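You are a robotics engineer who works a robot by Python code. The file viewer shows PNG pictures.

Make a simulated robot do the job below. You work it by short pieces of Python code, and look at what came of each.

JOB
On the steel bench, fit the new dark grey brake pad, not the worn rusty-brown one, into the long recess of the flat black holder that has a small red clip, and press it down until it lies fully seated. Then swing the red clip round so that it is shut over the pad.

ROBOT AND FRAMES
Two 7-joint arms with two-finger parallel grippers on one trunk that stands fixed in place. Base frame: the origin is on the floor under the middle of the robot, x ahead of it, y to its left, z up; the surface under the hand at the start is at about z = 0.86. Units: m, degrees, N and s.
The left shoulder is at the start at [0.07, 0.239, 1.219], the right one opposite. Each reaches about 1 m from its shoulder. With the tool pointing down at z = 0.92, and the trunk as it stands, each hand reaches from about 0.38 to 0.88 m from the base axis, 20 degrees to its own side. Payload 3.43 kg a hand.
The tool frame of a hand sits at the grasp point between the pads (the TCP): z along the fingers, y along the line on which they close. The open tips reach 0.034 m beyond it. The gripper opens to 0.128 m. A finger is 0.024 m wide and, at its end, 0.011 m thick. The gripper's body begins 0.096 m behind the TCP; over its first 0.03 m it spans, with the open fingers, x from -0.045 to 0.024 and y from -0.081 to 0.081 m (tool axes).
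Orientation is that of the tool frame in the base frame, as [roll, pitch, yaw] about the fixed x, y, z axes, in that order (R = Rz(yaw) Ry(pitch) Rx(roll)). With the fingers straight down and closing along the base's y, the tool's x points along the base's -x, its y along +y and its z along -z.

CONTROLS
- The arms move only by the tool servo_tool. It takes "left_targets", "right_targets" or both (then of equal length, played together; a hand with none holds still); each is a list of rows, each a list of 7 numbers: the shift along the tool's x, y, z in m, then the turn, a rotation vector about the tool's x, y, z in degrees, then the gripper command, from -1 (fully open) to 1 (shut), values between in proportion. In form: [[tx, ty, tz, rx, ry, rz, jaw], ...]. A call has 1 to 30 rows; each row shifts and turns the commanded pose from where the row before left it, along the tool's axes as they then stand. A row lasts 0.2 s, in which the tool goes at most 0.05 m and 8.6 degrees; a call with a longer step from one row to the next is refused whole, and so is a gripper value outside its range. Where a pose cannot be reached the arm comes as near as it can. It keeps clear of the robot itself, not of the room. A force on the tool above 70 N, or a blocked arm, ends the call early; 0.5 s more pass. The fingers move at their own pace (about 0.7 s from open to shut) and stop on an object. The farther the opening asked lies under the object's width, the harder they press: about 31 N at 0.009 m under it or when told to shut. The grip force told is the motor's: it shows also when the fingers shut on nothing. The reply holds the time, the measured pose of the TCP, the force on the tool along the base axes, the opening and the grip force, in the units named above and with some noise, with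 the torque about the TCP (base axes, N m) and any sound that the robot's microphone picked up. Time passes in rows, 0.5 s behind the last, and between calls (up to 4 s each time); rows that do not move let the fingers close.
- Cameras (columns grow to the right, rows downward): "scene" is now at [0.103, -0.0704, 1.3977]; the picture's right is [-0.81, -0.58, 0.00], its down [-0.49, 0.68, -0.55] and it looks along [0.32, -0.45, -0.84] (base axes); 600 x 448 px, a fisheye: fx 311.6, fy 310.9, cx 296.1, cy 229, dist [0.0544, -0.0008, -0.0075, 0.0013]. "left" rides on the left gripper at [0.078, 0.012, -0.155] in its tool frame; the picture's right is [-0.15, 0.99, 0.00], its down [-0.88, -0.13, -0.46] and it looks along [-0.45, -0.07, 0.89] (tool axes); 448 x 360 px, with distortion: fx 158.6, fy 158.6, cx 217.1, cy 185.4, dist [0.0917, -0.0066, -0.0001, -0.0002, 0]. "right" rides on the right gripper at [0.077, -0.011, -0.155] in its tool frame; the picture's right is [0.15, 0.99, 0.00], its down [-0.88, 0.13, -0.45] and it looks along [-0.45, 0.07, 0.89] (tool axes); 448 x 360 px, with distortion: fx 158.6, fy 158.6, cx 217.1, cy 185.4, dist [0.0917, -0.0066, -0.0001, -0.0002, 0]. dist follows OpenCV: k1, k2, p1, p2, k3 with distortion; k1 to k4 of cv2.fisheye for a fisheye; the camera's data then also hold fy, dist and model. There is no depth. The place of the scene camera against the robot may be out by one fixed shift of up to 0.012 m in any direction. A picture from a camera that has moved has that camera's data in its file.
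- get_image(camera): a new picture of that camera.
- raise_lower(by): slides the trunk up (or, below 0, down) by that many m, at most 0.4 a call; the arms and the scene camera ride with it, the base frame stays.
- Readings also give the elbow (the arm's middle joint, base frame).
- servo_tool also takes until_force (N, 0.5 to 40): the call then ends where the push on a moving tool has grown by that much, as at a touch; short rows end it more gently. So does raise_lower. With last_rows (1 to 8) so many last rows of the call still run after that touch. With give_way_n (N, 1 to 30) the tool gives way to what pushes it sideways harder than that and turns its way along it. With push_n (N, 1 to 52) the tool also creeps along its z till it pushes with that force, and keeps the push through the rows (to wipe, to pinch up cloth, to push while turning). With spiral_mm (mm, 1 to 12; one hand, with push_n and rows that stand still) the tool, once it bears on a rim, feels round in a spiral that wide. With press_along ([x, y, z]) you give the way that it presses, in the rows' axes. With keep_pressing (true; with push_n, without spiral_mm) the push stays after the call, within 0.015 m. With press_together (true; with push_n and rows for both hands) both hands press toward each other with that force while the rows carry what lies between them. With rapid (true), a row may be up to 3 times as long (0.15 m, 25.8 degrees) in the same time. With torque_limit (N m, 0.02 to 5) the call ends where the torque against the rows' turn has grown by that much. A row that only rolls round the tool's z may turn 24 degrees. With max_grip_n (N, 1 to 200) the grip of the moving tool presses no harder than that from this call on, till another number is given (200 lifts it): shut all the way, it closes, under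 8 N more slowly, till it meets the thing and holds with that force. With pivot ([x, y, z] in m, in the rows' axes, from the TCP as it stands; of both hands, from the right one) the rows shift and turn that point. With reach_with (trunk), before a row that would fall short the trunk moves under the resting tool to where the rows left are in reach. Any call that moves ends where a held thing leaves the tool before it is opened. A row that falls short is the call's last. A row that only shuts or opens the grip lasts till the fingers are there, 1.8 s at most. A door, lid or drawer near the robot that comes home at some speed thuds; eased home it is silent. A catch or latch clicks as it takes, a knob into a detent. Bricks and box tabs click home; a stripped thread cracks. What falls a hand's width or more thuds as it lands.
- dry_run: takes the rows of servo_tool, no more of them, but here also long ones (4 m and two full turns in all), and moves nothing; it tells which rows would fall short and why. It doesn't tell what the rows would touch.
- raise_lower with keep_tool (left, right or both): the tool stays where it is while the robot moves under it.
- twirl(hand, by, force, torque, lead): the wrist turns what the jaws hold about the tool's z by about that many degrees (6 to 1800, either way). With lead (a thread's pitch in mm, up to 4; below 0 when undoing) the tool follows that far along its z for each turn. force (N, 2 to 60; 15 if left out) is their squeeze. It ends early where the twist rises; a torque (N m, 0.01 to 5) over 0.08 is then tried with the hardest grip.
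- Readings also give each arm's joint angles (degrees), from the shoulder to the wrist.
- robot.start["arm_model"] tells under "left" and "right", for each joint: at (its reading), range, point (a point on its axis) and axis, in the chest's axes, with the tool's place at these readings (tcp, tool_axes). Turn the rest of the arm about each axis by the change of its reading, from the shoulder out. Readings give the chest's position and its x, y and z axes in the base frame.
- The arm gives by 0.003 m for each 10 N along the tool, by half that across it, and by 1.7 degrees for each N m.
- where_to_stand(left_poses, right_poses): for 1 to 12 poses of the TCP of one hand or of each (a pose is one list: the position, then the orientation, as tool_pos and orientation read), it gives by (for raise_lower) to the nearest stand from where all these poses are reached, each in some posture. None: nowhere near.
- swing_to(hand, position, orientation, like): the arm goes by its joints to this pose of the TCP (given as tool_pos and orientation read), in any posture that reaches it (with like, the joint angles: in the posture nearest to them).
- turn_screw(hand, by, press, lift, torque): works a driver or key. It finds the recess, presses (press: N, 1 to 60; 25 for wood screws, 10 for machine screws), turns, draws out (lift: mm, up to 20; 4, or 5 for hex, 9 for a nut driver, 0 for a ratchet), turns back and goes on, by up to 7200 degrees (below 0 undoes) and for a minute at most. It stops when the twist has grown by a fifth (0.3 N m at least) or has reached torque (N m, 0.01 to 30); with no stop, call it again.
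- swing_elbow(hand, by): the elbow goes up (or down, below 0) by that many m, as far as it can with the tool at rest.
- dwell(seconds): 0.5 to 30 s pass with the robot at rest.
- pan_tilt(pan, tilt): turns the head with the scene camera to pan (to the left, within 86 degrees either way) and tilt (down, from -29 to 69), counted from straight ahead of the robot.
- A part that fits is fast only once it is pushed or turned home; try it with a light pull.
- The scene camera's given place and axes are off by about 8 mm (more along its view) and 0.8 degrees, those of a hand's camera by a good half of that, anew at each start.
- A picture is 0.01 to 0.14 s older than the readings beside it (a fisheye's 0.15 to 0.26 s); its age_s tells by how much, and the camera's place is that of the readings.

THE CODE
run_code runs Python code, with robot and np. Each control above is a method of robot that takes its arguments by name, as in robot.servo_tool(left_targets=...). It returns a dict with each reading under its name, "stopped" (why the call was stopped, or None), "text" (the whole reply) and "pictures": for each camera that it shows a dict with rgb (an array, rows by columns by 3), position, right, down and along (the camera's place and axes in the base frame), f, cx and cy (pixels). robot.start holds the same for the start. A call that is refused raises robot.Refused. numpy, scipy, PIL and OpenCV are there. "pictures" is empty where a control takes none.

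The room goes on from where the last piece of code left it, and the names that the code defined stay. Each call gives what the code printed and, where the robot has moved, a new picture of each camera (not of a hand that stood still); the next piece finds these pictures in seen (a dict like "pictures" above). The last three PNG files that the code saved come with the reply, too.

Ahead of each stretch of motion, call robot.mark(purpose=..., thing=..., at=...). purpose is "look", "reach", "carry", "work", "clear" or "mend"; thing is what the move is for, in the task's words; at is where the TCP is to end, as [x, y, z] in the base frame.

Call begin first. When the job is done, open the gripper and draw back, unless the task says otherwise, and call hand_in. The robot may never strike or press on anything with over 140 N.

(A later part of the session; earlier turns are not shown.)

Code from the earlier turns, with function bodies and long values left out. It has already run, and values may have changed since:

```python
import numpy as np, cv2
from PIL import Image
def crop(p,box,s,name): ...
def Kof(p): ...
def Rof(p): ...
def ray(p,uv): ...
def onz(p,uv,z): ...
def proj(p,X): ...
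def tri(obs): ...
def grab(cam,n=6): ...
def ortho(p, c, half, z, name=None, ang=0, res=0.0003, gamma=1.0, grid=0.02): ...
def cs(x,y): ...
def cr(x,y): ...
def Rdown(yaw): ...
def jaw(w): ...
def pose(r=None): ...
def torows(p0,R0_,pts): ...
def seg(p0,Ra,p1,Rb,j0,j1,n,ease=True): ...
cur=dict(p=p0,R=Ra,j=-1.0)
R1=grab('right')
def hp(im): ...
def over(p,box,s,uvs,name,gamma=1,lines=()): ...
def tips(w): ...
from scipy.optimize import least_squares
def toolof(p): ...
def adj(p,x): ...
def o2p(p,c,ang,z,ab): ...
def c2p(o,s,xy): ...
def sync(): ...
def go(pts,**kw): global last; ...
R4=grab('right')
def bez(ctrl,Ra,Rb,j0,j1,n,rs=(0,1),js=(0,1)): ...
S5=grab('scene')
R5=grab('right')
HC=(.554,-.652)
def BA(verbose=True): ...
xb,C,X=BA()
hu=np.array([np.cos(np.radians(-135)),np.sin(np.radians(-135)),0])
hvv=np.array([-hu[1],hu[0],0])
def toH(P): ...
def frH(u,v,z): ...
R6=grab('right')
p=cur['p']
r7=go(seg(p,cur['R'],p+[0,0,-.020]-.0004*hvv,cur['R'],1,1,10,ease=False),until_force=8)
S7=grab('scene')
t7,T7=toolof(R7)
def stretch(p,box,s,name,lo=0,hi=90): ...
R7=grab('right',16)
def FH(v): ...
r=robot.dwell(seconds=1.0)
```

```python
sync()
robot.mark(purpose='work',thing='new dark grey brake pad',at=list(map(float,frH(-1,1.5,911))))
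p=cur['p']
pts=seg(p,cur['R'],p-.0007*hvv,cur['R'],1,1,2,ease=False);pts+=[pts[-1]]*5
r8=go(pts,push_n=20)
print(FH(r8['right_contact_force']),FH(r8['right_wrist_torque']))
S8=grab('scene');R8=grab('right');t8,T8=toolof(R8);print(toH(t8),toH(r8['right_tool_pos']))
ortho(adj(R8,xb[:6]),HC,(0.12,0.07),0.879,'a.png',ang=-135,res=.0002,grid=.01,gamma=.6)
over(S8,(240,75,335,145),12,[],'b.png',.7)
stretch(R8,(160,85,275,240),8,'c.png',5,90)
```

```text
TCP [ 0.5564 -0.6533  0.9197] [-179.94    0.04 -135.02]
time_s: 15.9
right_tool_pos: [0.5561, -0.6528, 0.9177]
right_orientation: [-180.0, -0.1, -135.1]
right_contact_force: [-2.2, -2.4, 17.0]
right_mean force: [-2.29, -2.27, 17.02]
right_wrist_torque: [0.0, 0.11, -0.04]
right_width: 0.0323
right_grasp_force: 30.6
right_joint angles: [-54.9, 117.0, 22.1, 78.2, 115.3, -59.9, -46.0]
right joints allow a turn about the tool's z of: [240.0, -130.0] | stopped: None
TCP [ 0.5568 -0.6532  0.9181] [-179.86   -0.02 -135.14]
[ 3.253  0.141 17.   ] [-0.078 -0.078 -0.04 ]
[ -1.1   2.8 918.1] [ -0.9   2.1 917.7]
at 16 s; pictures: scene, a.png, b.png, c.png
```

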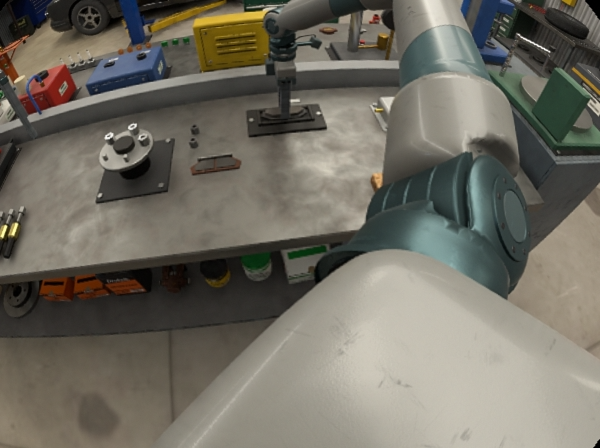

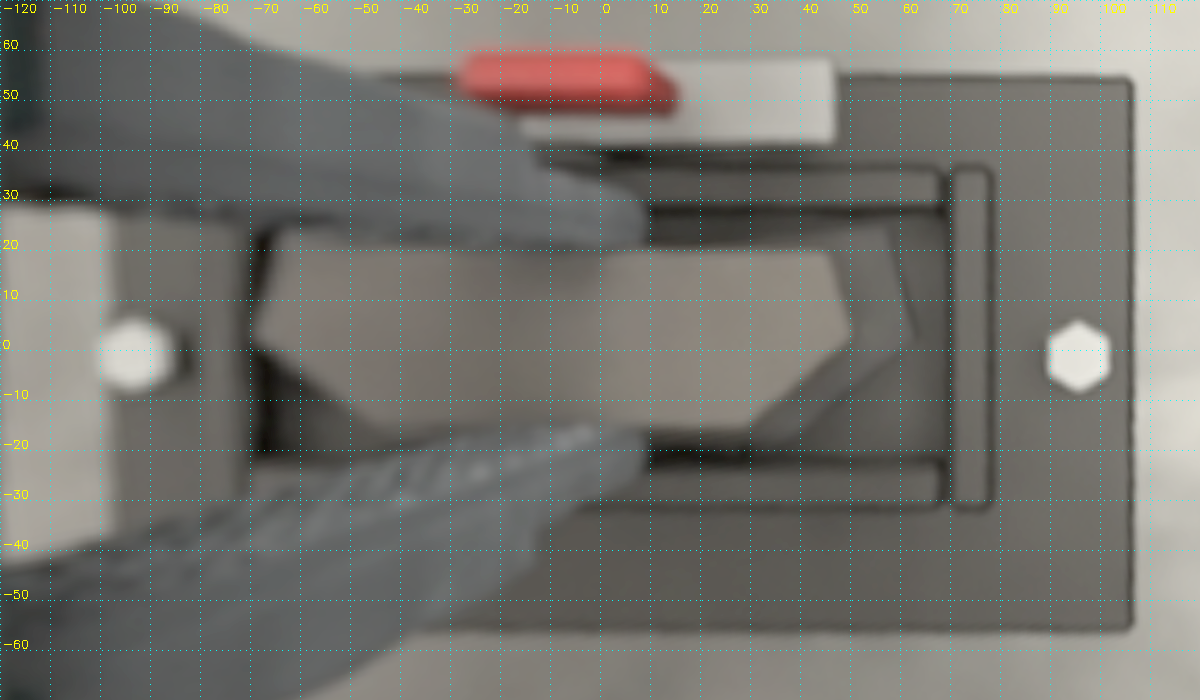

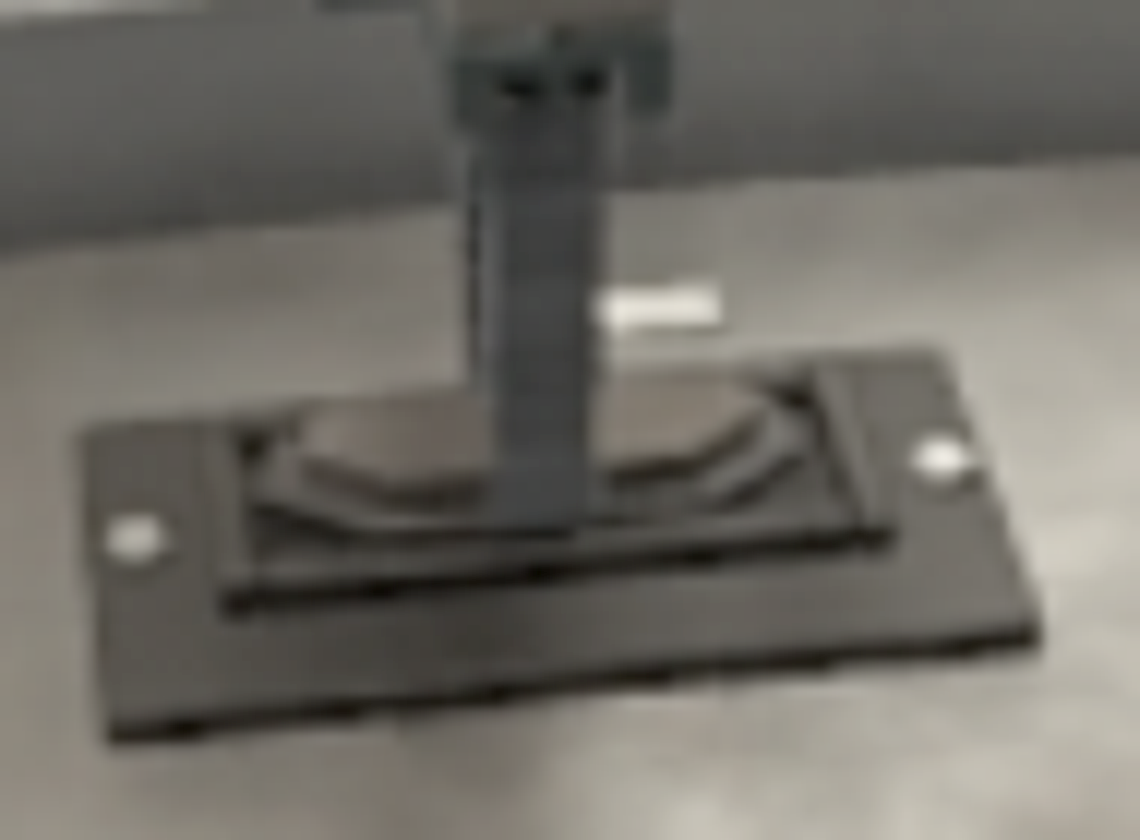

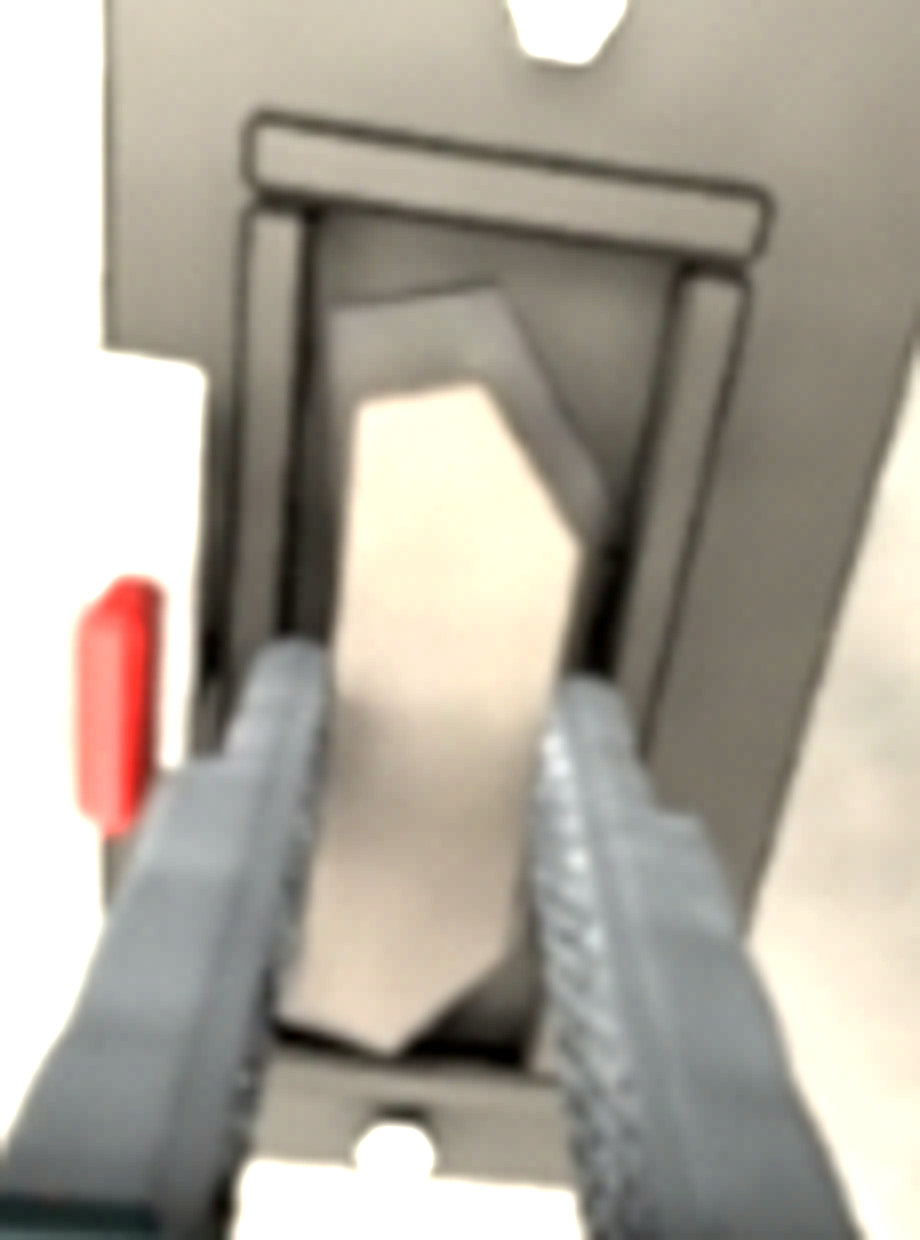

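```python
R8=grab('right',16)
from scipy import ndimage as ndi
def shift(pa,pb,box):
    a=pa['rgb'].astype(float).mean(2);b=pb['rgb'].astype(float).mean(2)
    J,I=np.mgrid[box[1]:box[3],box[0]:box[2]]
    def f(x): return (x[2]*ndi.map_coordinates(b,[J+x[1],I+x[0]],order=3)+x[3]-a[J,I]).ravel()
    s=least_squares(f,[0.01,0.01,1,0],diff_step=None);return np.round(s.x[:2],2),round(float(np.std(s.fun)),2)
for nm,box in (('lining near',(203,129,226,141)),('lining corner',(224,140,234,156)),('lining far',(200,207,219,218)),('finger L',(178,178,196,200)),('screw',(138,246,158,262))):
    print(nm,'4-5',shift(R4,R5,box),'5-6',shift(R5,R6,box),'6-7',shift(R6,R7,box),'7-8',shift(R7,R8,box))
def boxl(u0,u1,v0,v1,z): return [frH(u0,v0,z),frH(u1,v0,z),frH(u1,v1,z),frH(u0,v1,z),frH(u0,v0,z)]
S8=grab('scene',16)
cs8=adj(S8,xb[6:12])
tc=frH(-1,2.2,917.7);Q=Rdown(-135)
plate=np.array([[59.5,-21.5],[65,0],[40,20.5],[-40,20.5],[-65,0],[-59.5,-21.5],[0,-17],[59.5,-21.5]])/1e3
lin=np.array([[50,-17],[54.5,0],[34,17],[-34,17],[-54.5,0],[-50,-17],[50,-17]])/1e3
L=[boxl(-80,78,-32.5,37,880),boxl(-110,108,-61,57,870),boxl(-10,49,38,54,893.4),tc+Q.apply(np.c_[plate,np.full(8,.035)]),tc+Q.apply(np.c_[lin,np.full(7,.025)])]
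over(S8,(240,85,335,145),14,proj(cs8,tc+Q.apply(tips(.0325))),'a.png',.6,lines=[proj(cs8,l) for l in L])
over(S8,(240,85,335,145),14,[],'b.png',.6)
```

```text
lining near 4-5 (array([-0.04, -0.07]), 1.48) 5-6 (array([-0.  ,  0.09]), 0.89) 6-7 (array([0.03, 0.04]), 0.6) 7-8 (array([-0.01, -0.  ]), 0.46)
lining corner 4-5 (array([0.1 , 0.21]), 4.92) 5-6 (array([0.06, 0.05]), 0.98) 6-7 (array([-0.03, -0.06]), 0.54) 7-8 (array([-0.01, -0.01]), 0.6)
lining far 4-5 (array([12.23,  4.38]), 6.23) 5-6 (array([0.9 , 1.72]), 26.02) 6-7 (array([-0.09,  0.58]), 7.96) 7-8 (array([0.02, 0.04]), 0.98)
finger L 4-5 (array([-0.37,  8.06]), 11.11) 5-6 (array([-0.78,  1.8 ]), 3.38) 6-7 (array([-0.94,  1.13]), 2.23) 7-8 (array([ 0.1 , -0.05]), 0.81)
screw 4-5 (array([ 0.  , -0.07]), 0.81) 5-6 (array([ 0.01, -0.03]), 0.65) 6-7 (array([-0.01,  0.  ]), 0.44) 7-8 (array([-0., -0.]), 0.37)
at 16 s; pictures: a.png, b.png
```

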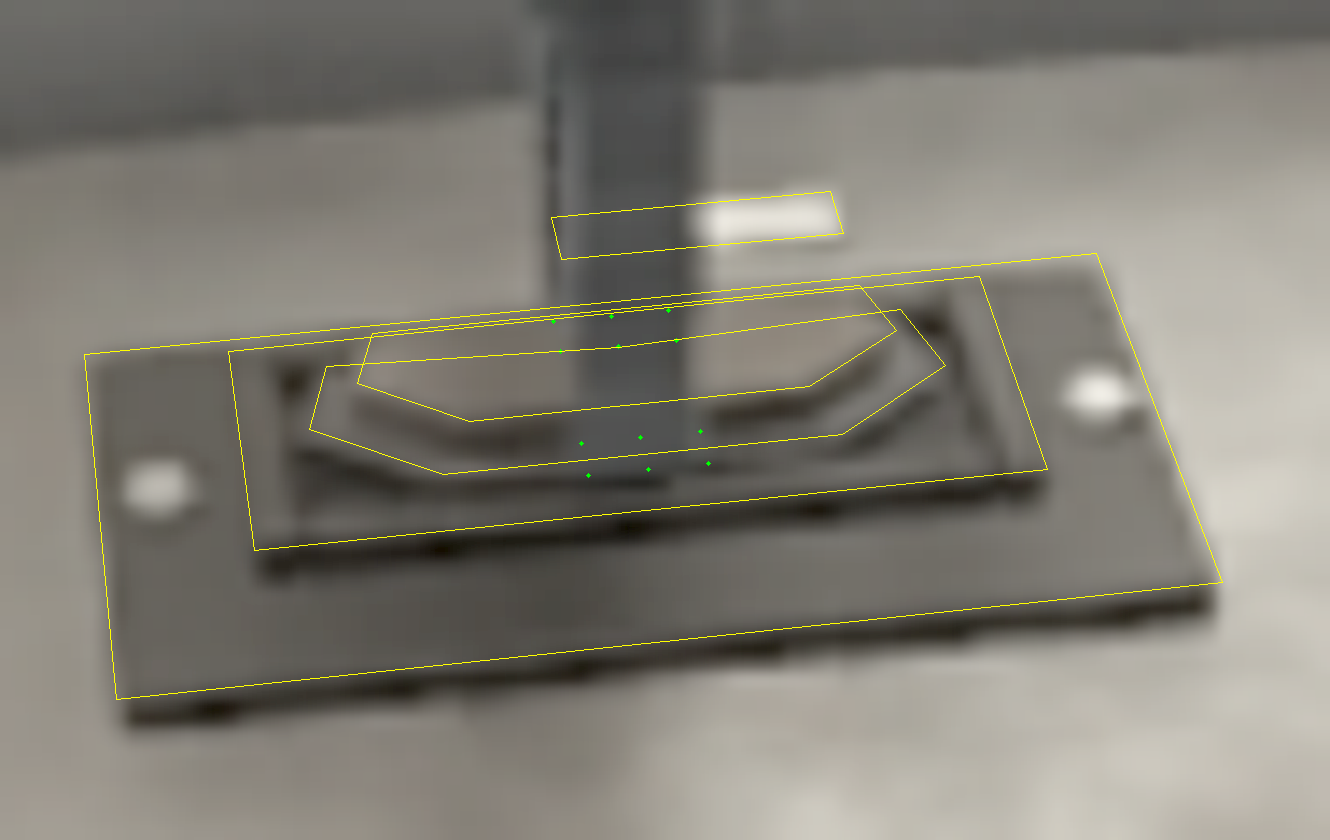

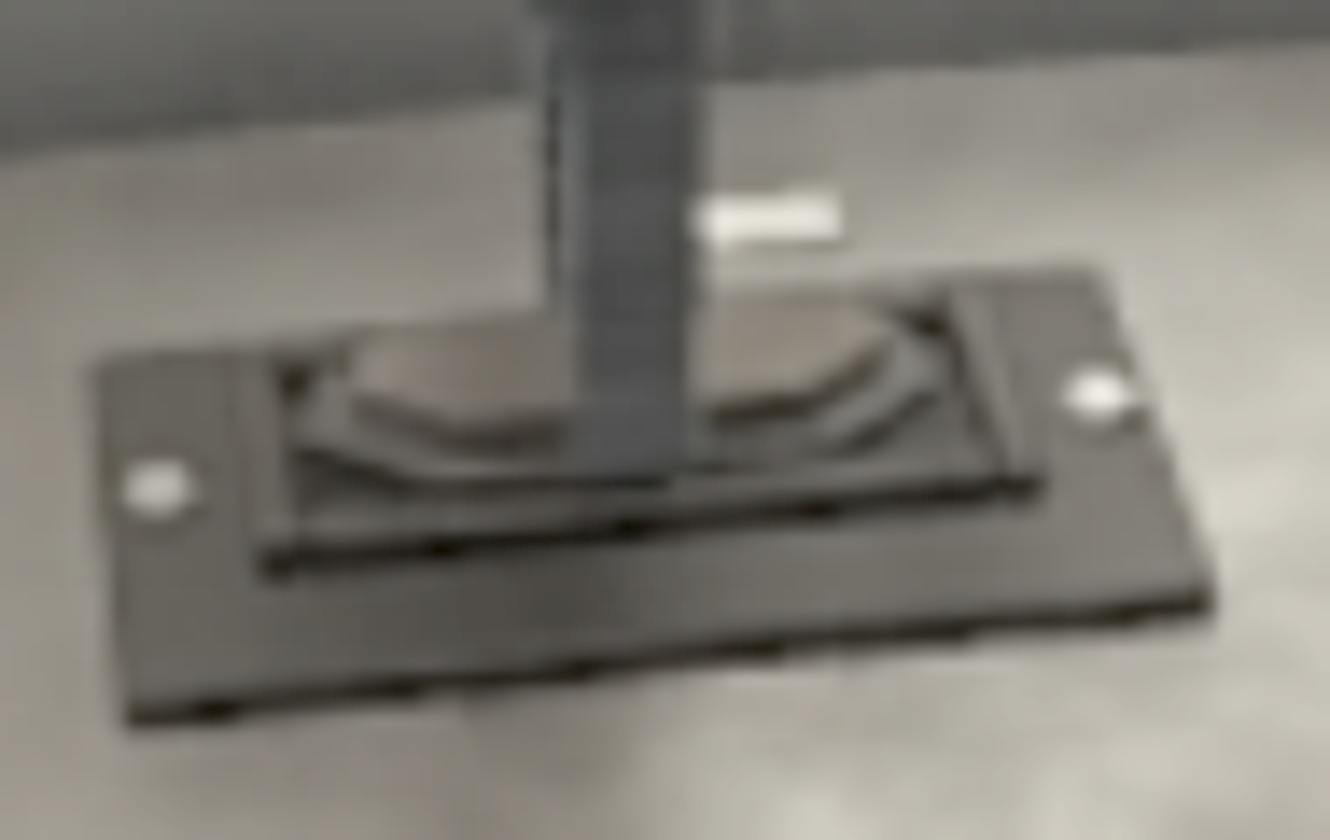

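```python
r=robot.dwell(seconds=0.5)
print(FH(r['right_mean force']),FH(r['right_contact_force']),FH(r['right_wrist_torque']),toH(r['right_tool_pos']))
sync()
```

```text
[ 4.214 -0.693 16.9  ] [ 3.748 -0.495 16.5  ] [-0.071 -0.071 -0.01 ] [ -0.9   2.1 917.7]
TCP [ 0.5568 -0.6532  0.9181] [-179.86   -0.02 -135.14]
at 16 s; pictures: scene
```

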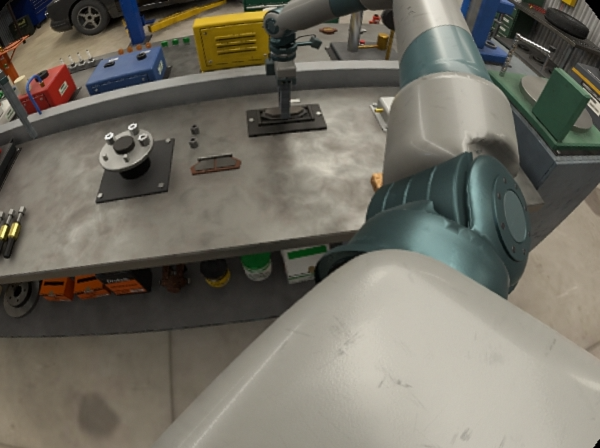

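```python
robot.mark(purpose='clear',thing='new dark grey brake pad',at=list(map(float,frH(-1,2,918))))
p=cur['p'];Q=cur['R']
r9=go([(p+[0,0,.0025],Q,1),(p+[0,0,.005],Q,1),(p+[0,0,.005],Q,jaw(.040))])
print(FH(r9['right_contact_force']),FH(r9['right_wrist_torque']))
S9=grab('scene',12);R9=grab('right',12);t9,T9=toolof(R9);print(toH(t9),toH(r9['right_tool_pos']))
ortho(adj(R9,xb[:6]),HC,(0.12,0.07),0.879,'a.png',ang=-135,res=.0002,grid=.01,gamma=.6)
over(S9,(240,85,335,145),14,[],'b.png',.6)
stretch(R9,(160,85,275,240),8,'c.png',5,90)
```

```text
time_s: 17.5
right_tool_pos: [0.5564, -0.6526, 0.9177]
right_orientation: [-180.0, 0.0, -135.0]
right_contact_force: [-0.9, -1.5, 7.7]
right_wrist_torque: [0.05, 0.05, 0.03]
right_width: 0.0394
right_grasp_force: 0.0
right_joint angles: [-54.4, 116.8, 21.9, 78.6, 115.0, -59.9, -45.7]
right joints allow a turn about the tool's z of: [240.0, -130.0] | stopped: None
TCP [ 0.557  -0.653   0.9181] [-179.86    0.02 -135.09]
[1.697 0.424 7.7  ] [-0.071  0.     0.03 ]
[ -1.4   2.8 918.1] [ -1.3   2.1 917.7]
at 18 s; pictures: scene, right, a.png, b.png, c.png
```

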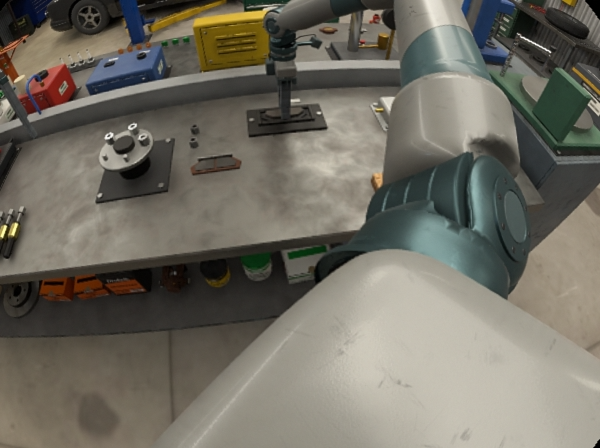

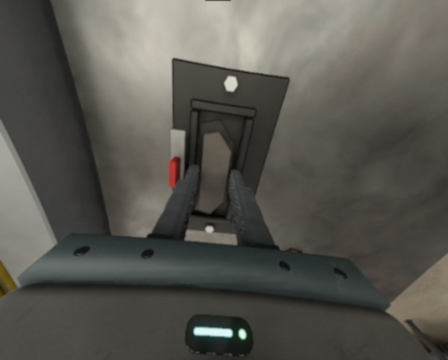

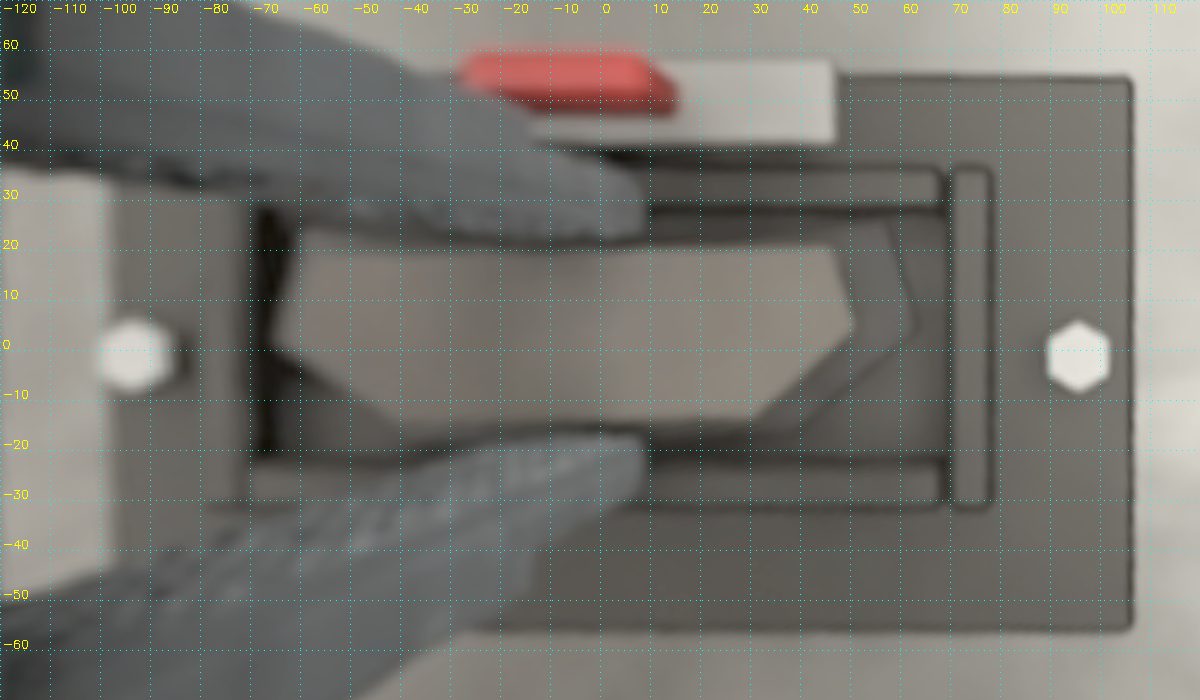

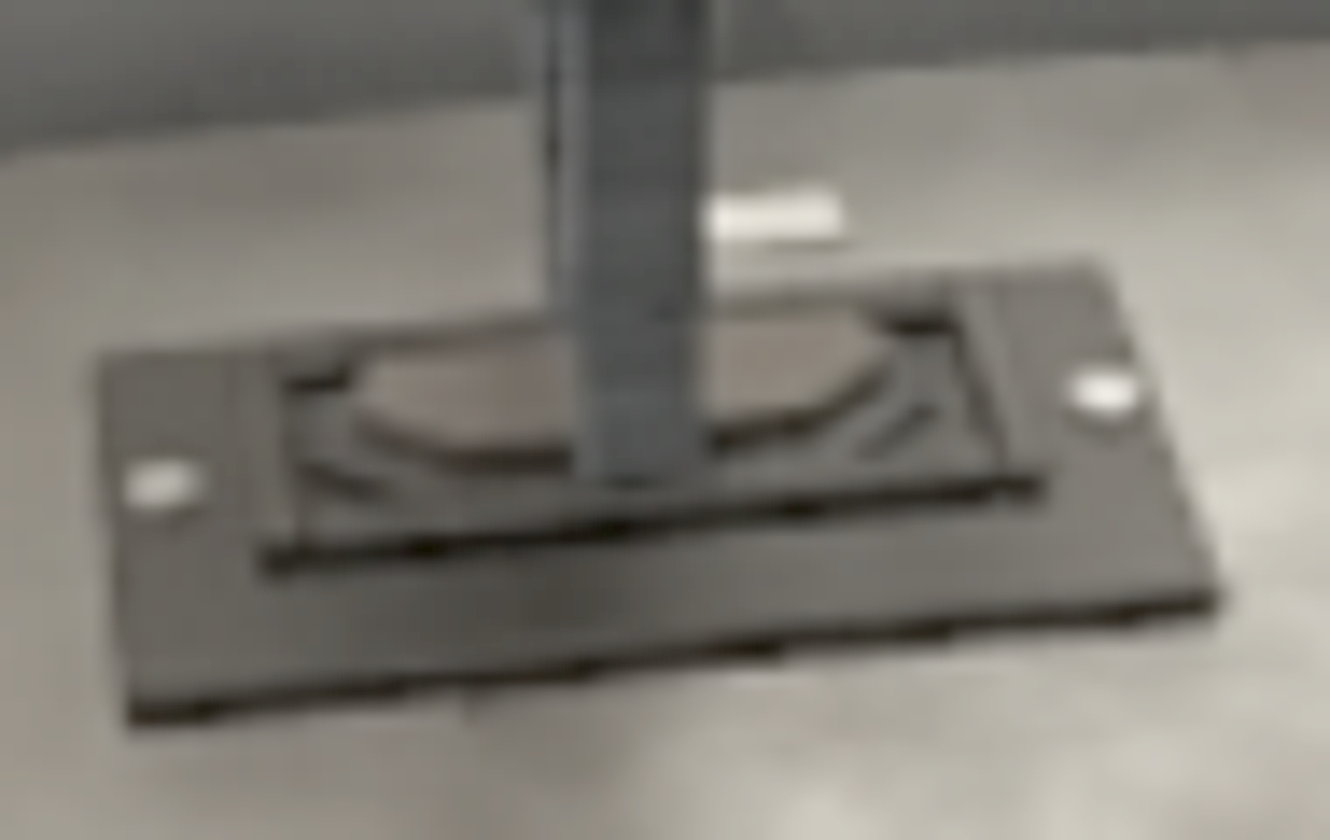

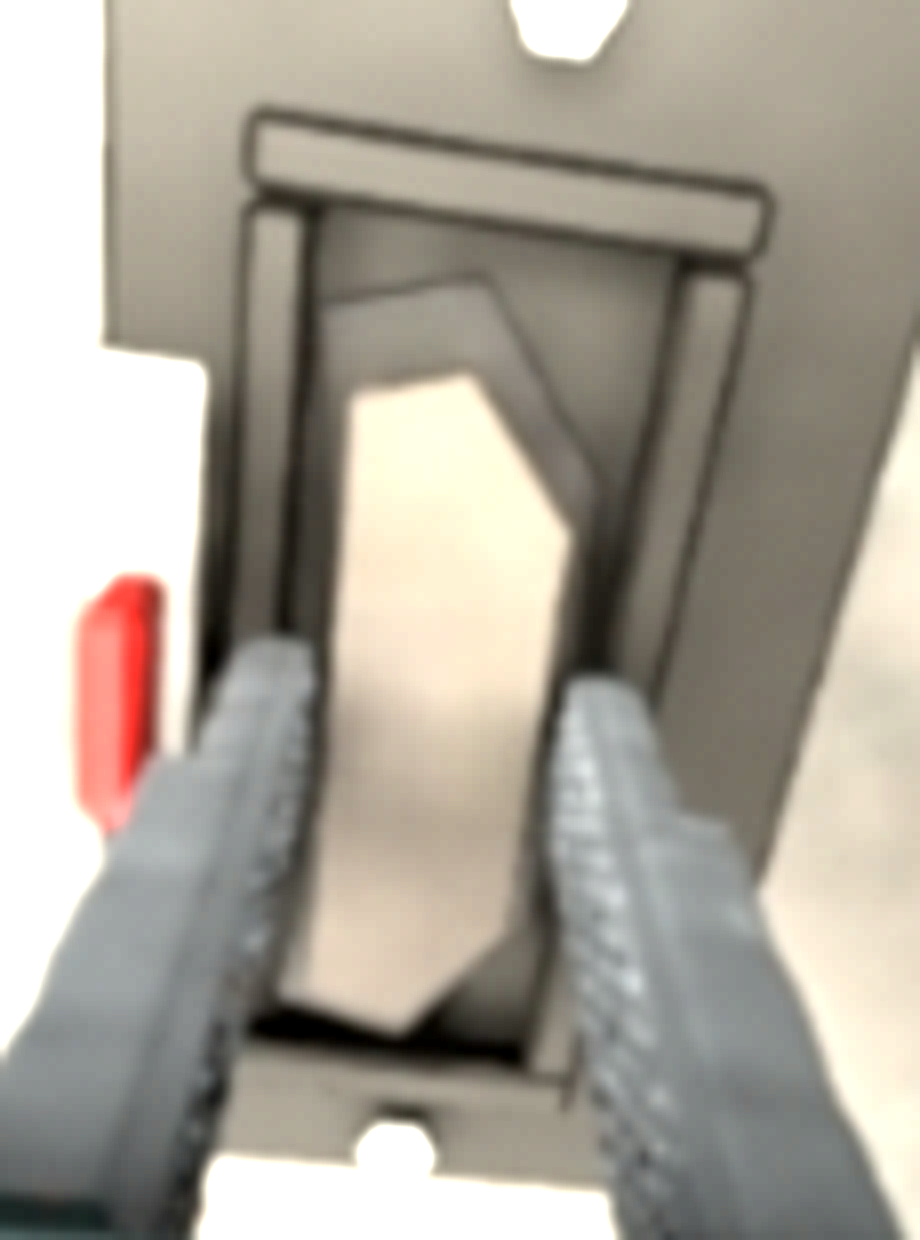

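```python
robot.mark(purpose='reach',thing='new dark grey brake pad',at=list(map(float,frH(-1,2.7,929))))
p=cur['p'];Q=cur['R'];j=cur['j'];d=.0005*hvv
r10=go([(p+[0,0,.007],Q,j),(p+[0,0,.014],Q,j),(p+[0,0,.016]+d,Q,jaw(.025)),(p+[0,0,.016]+d,Q,jaw(.002)),(p+[0,0,.015]+d,Q,jaw(.002))])
S10=grab('scene',12);R10=grab('right',12);t10,T10=toolof(R10);print(toH(t10),toH(r10['right_tool_pos']))
ortho(adj(R10,xb[:6]),HC,(0.12,0.07),0.879,'a.png',ang=-135,res=.0002,grid=.01,gamma=.6)
over(S10,(240,85,335,145),14,[],'b.png',.6)
```

```text
time_s: 19.5
right_tool_pos: [0.5563, -0.6533, 0.9283]
right_orientation: [179.9, -0.1, -135.0]
right_contact_force: [-0.2, -0.8, -0.2]
right_wrist_torque: [-0.01, 0.03, 0.02]
right_width: 0.0002
right_grasp_force: 24.0
right_joint angles: [-52.8, 116.6, 21.7, 78.9, 114.9, -61.4, -45.7]
right joints allow a turn about the tool's z of: [240.0, -130.0] | stopped: None
TCP [ 0.5563 -0.6535  0.9299] [ 179.86   -0.14 -135.05]
[ -0.5   2.7 929.9] [ -0.7   2.5 928.3]
at 20 s; pictures: scene, right, a.png, b.png
```

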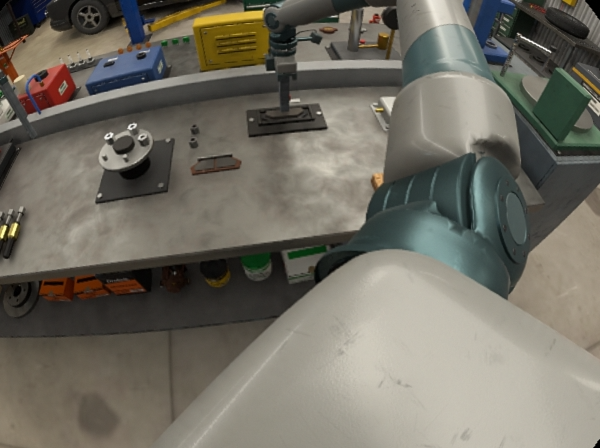

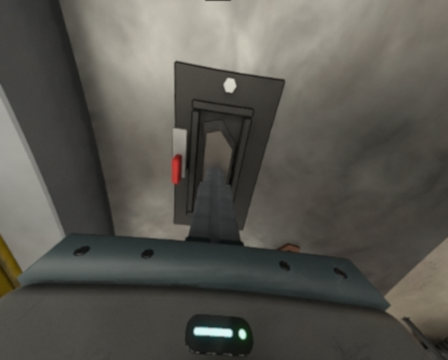

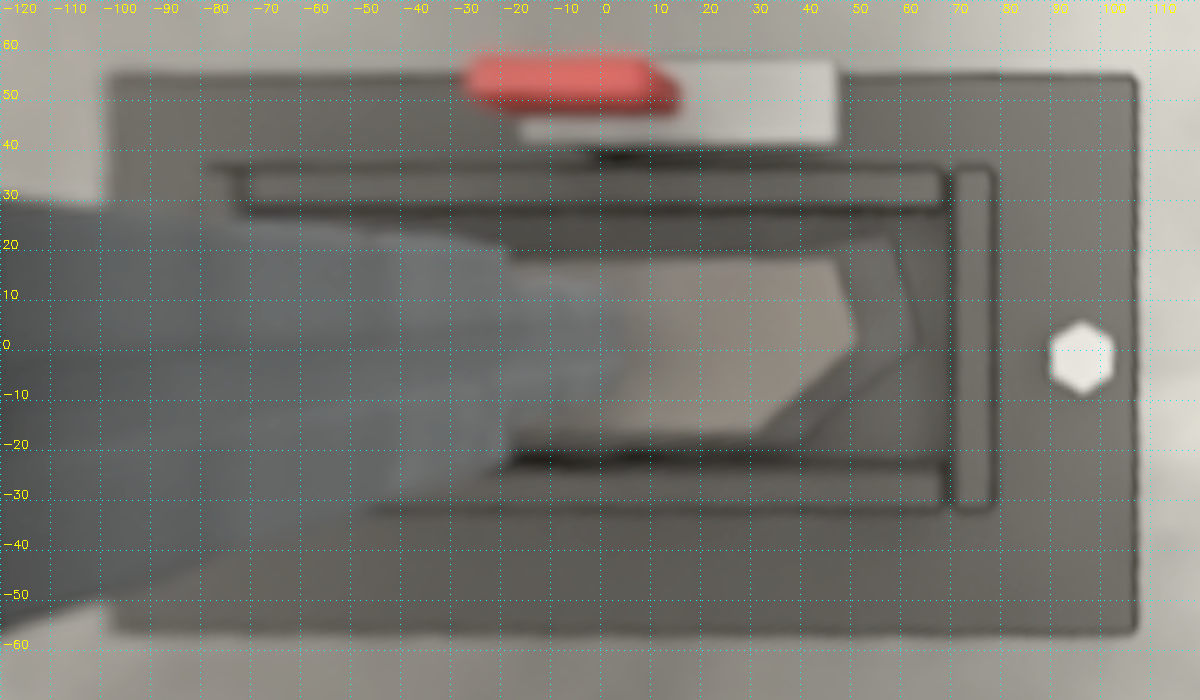

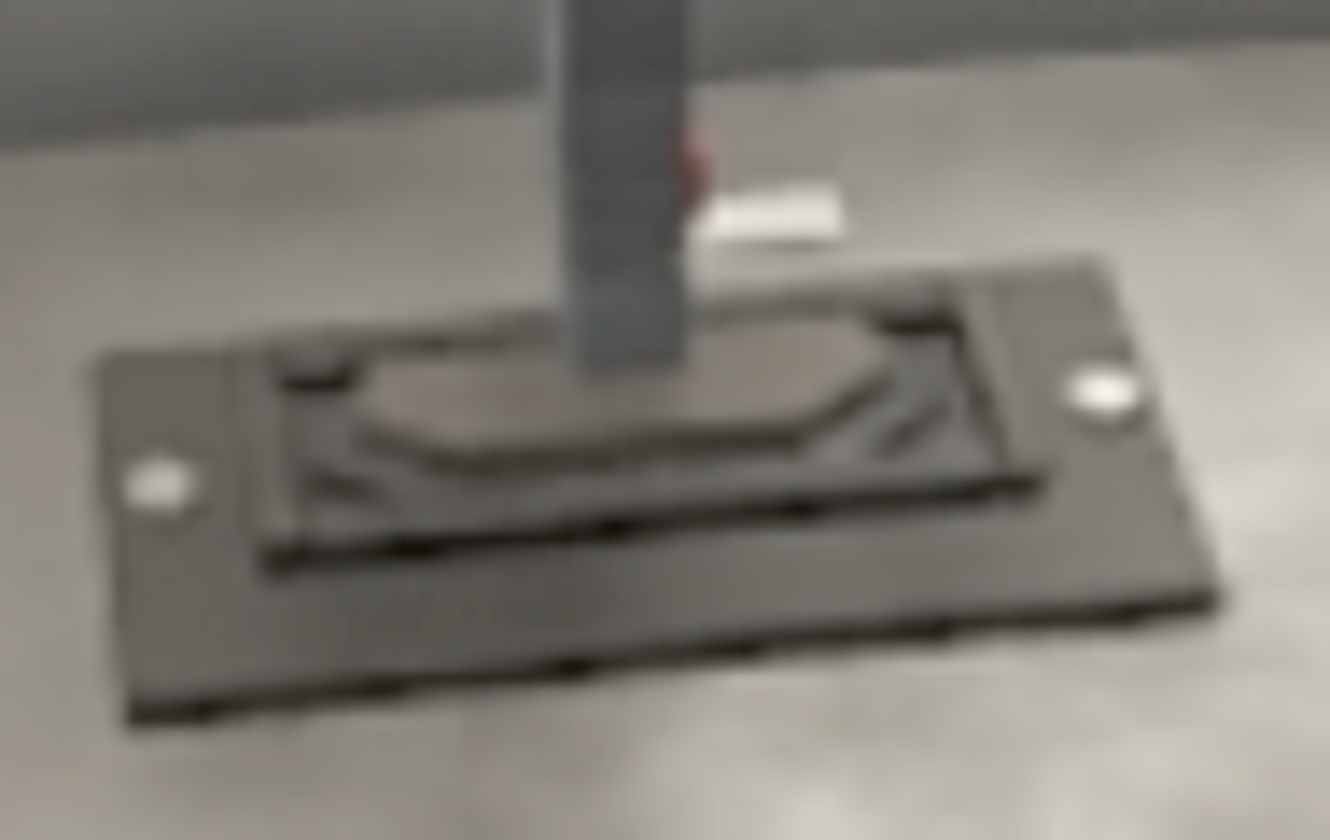

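```python
robot.mark(purpose='work',thing='new dark grey brake pad',at=list(map(float,frH(-1,2,920))))
p=cur['p'];Q=cur['R'];j=cur['j']
r11=go(seg(p,Q,p+[0,0,-.016]-.001*hvv,Q,j,j,8,ease=False),until_force=5)
r12=go([(cur['p'],cur['R'],j)]*7,push_n=35)
print(FH(r12['right_contact_force']),FH(r12['right_wrist_torque']))
S12=grab('scene',12);R12=grab('right',12);t12,T12=toolof(R12);print(toH(t12),toH(r12['right_tool_pos']))
ortho(adj(R12,xb[:6]),HC,(0.12,0.07),0.879,'a.png',ang=-135,res=.0002,grid=.01,gamma=.6)
over(S12,(240,85,335,145),14,[],'b.png',.6)
```

```text
time_s: 21.3
right_tool_pos: [0.5567, -0.6523, 0.9218]
right_orientation: [179.8, -0.2, -135.0]
right_contact_force: [-1.2, 0.7, 1.3]
right_wrist_torque: [0.0, 0.03, -0.04]
right_width: 0.0002
right_grasp_force: 24.7
right_joint angles: [-53.8, 116.7, 22.0, 78.6, 115.0, -60.8, -45.8]
right joints allow a turn about the tool's z of: [240.0, -130.0]
stopped in row 7 (right hand): the force on the tool changed by as much as was asked; the commanded pose now lies on the row's line, as far along as the tool got | stopped: stopped in row 7 (right hand): the force on the tool changed by as much as was asked; the commanded pose now lies on the row's line, as far along as the tool got
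TCP [ 0.5584 -0.6527  0.9231] [ 179.88   -0.04 -134.93]
time_s: 22.9
right_tool_pos: [0.5565, -0.6521, 0.9218]
right_orientation: [-179.9, -0.2, -135.0]
right_contact_force: [-8.6, -4.8, 34.6]
right_mean force: [-4.26, -3.26, 25.29]
right_wrist_torque: [0.0, 0.18, 0.0]
right_width: 0.0002
right_grasp_force: 23.4
right_joint angles: [-55.1, 117.1, 22.6, 77.6, 115.4, -60.4, -46.3]
right joints allow a turn about the tool's z of: [240.0, -130.0] | stopped: None
TCP [ 0.5559 -0.6528  0.9222] [-179.87   -0.08 -135.05]
[ 9.475 -2.687 34.6  ] [-0.127 -0.127  0.   ]
[ -0.8   1.9 922.2] [ -1.7   1.8 921.8]
at 23 s; pictures: scene, right, a.png, b.png
```

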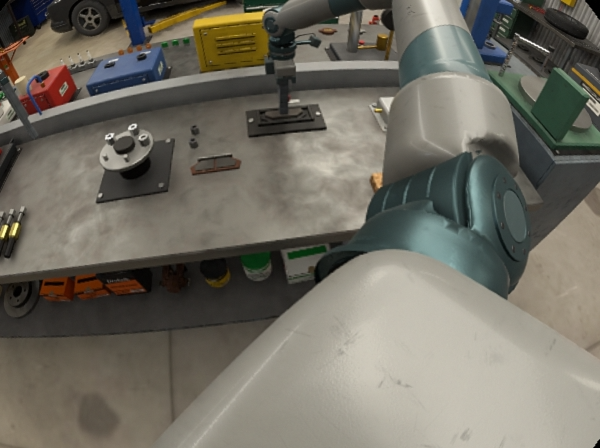

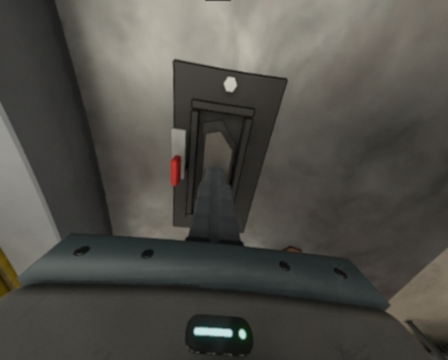

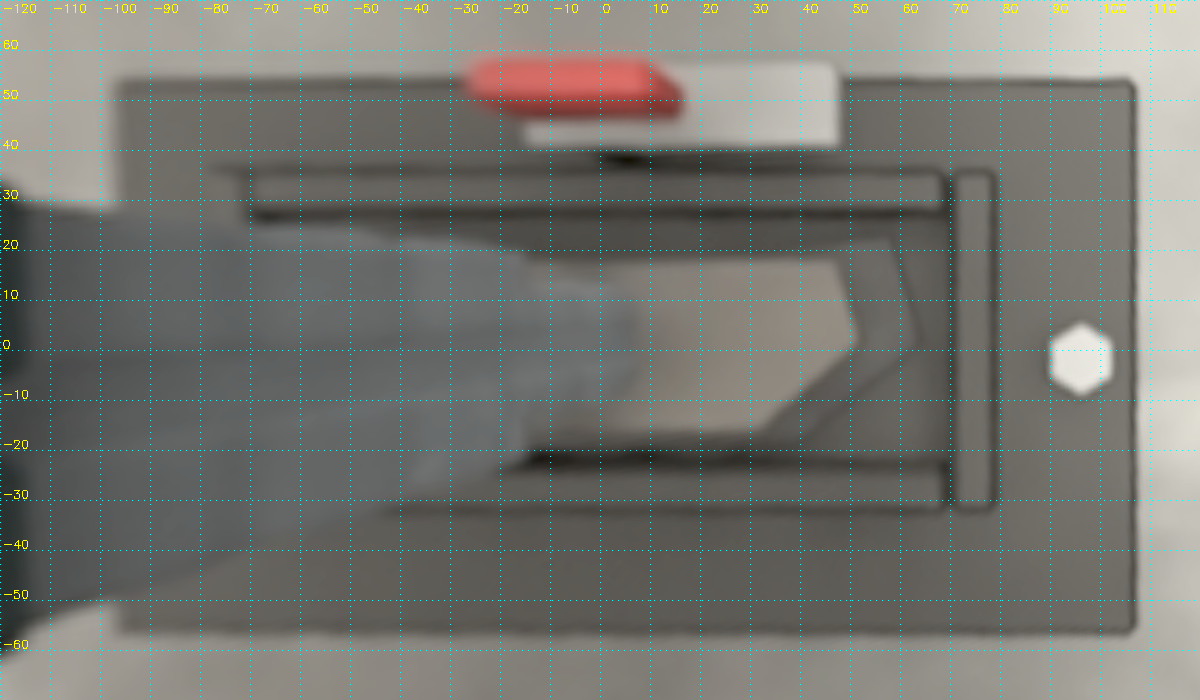

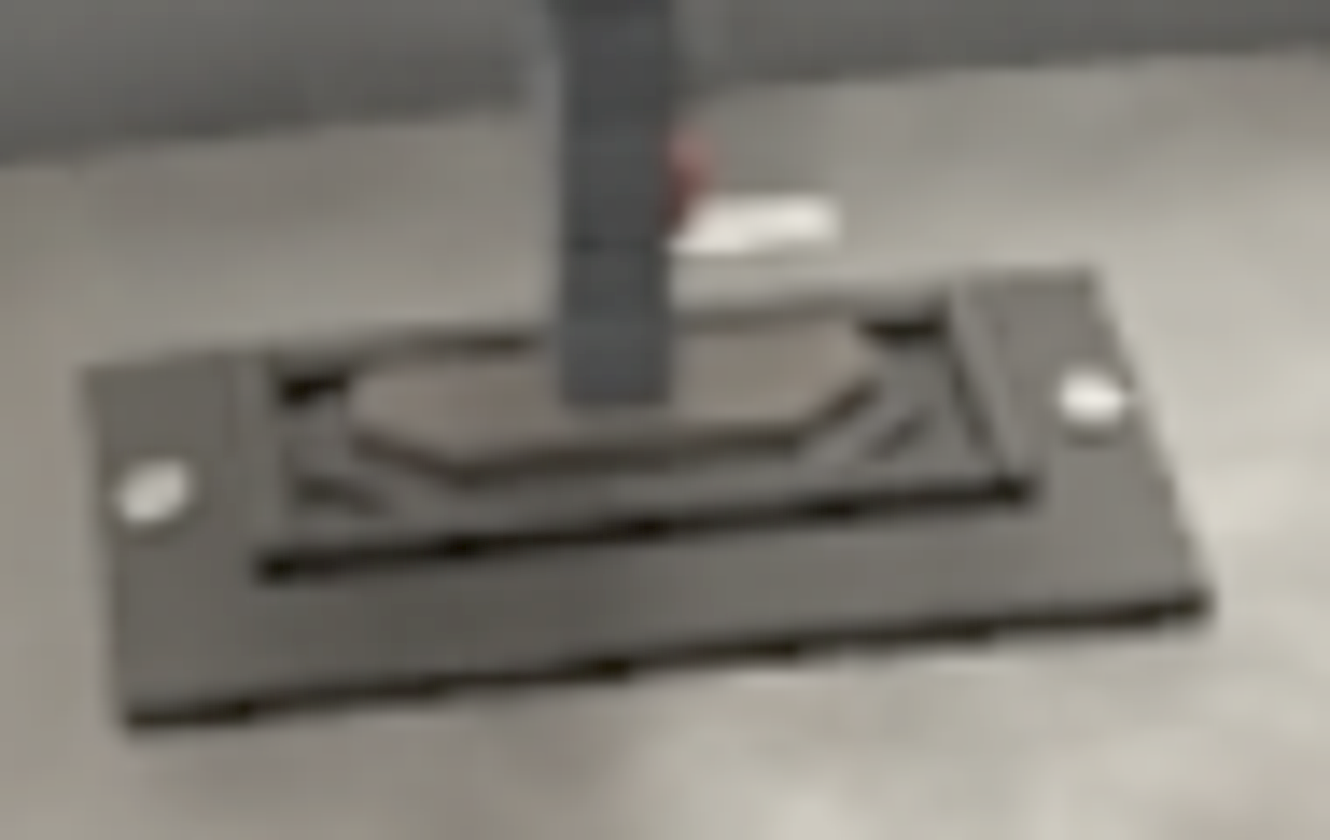

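```python
c=adj(R12,xb[:6]);print('wall base',toH(onz(c,(90,100),.86)[0]))
cur['p']=(t12+np.array(r12['right_tool_pos']))/2-[0,0,.015]
T=frH(3.5,46,960)
robot.mark(purpose='reach',thing='red clip',at=list(map(float,frH(3.5,46,935))))
p=cur['p']
pts=bez([p,p+[0,0,.065],frH(1,15,975),T],cur['R'],Rdown(-135),cur['j'],jaw(.030),8,js=(.3,1))
for q,_,j in pts: print(toH(q),round((1-j)*64,1))
r13=go(pts)
S13=grab('scene',12);R13=grab('right',12);t13,T13=toolof(R13);print(toH(t13),toH(r13['right_tool_pos']))
ortho(adj(R13,xb[:6]),HC,(0.12,0.08),0.879,'a.png',ang=-135,res=.0002,grid=.01,gamma=.6)
over(S13,(240,80,335,145),14,[],'b.png',.6)
ortho(adj(R13,xb[:6]),frH(0,46,0),(0.06,0.04),0.915,'c.png',ang=-135,res=.0001,grid=.01,gamma=.6)
```

```text
wall base [ 58.7 148.1 860. ]
[ -1.2   1.9 910.6] 2.0
[ -1.2   2.1 920.9] 2.0
[ -1.    3.2 936.2] 2.3
[ -0.5   6.8 953.9] 10.0
[  0.9  18.3 966.9] 17.7
[  2.4  33.3 965.4] 24.1
[  3.2  42.7 961.5] 28.5
[  3.5  46.  960. ] 30.0
time_s: 25.1
right_tool_pos: [0.584, -0.6869, 0.9606]
right_orientation: [179.7, 0.0, -135.0]
right_contact_force: [0.0, -0.5, -0.5]
right_wrist_torque: [-0.01, 0.01, 0.0]
right_width: 0.0312
right_grasp_force: 0.0
right_joint angles: [-56.5, 119.4, 25.8, 66.7, 120.1, -67.0, -54.2]
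right joints allow a turn about the tool's z of: [240.0, -120.0] | stopped: None
TCP [ 0.5848 -0.6884  0.9611] [ 179.73   -0.12 -135.13]
[  4.   47.5 961.1] [  3.5  45.9 960.6]
at 25 s; pictures: scene, right, a.png, b.png, c.png
```

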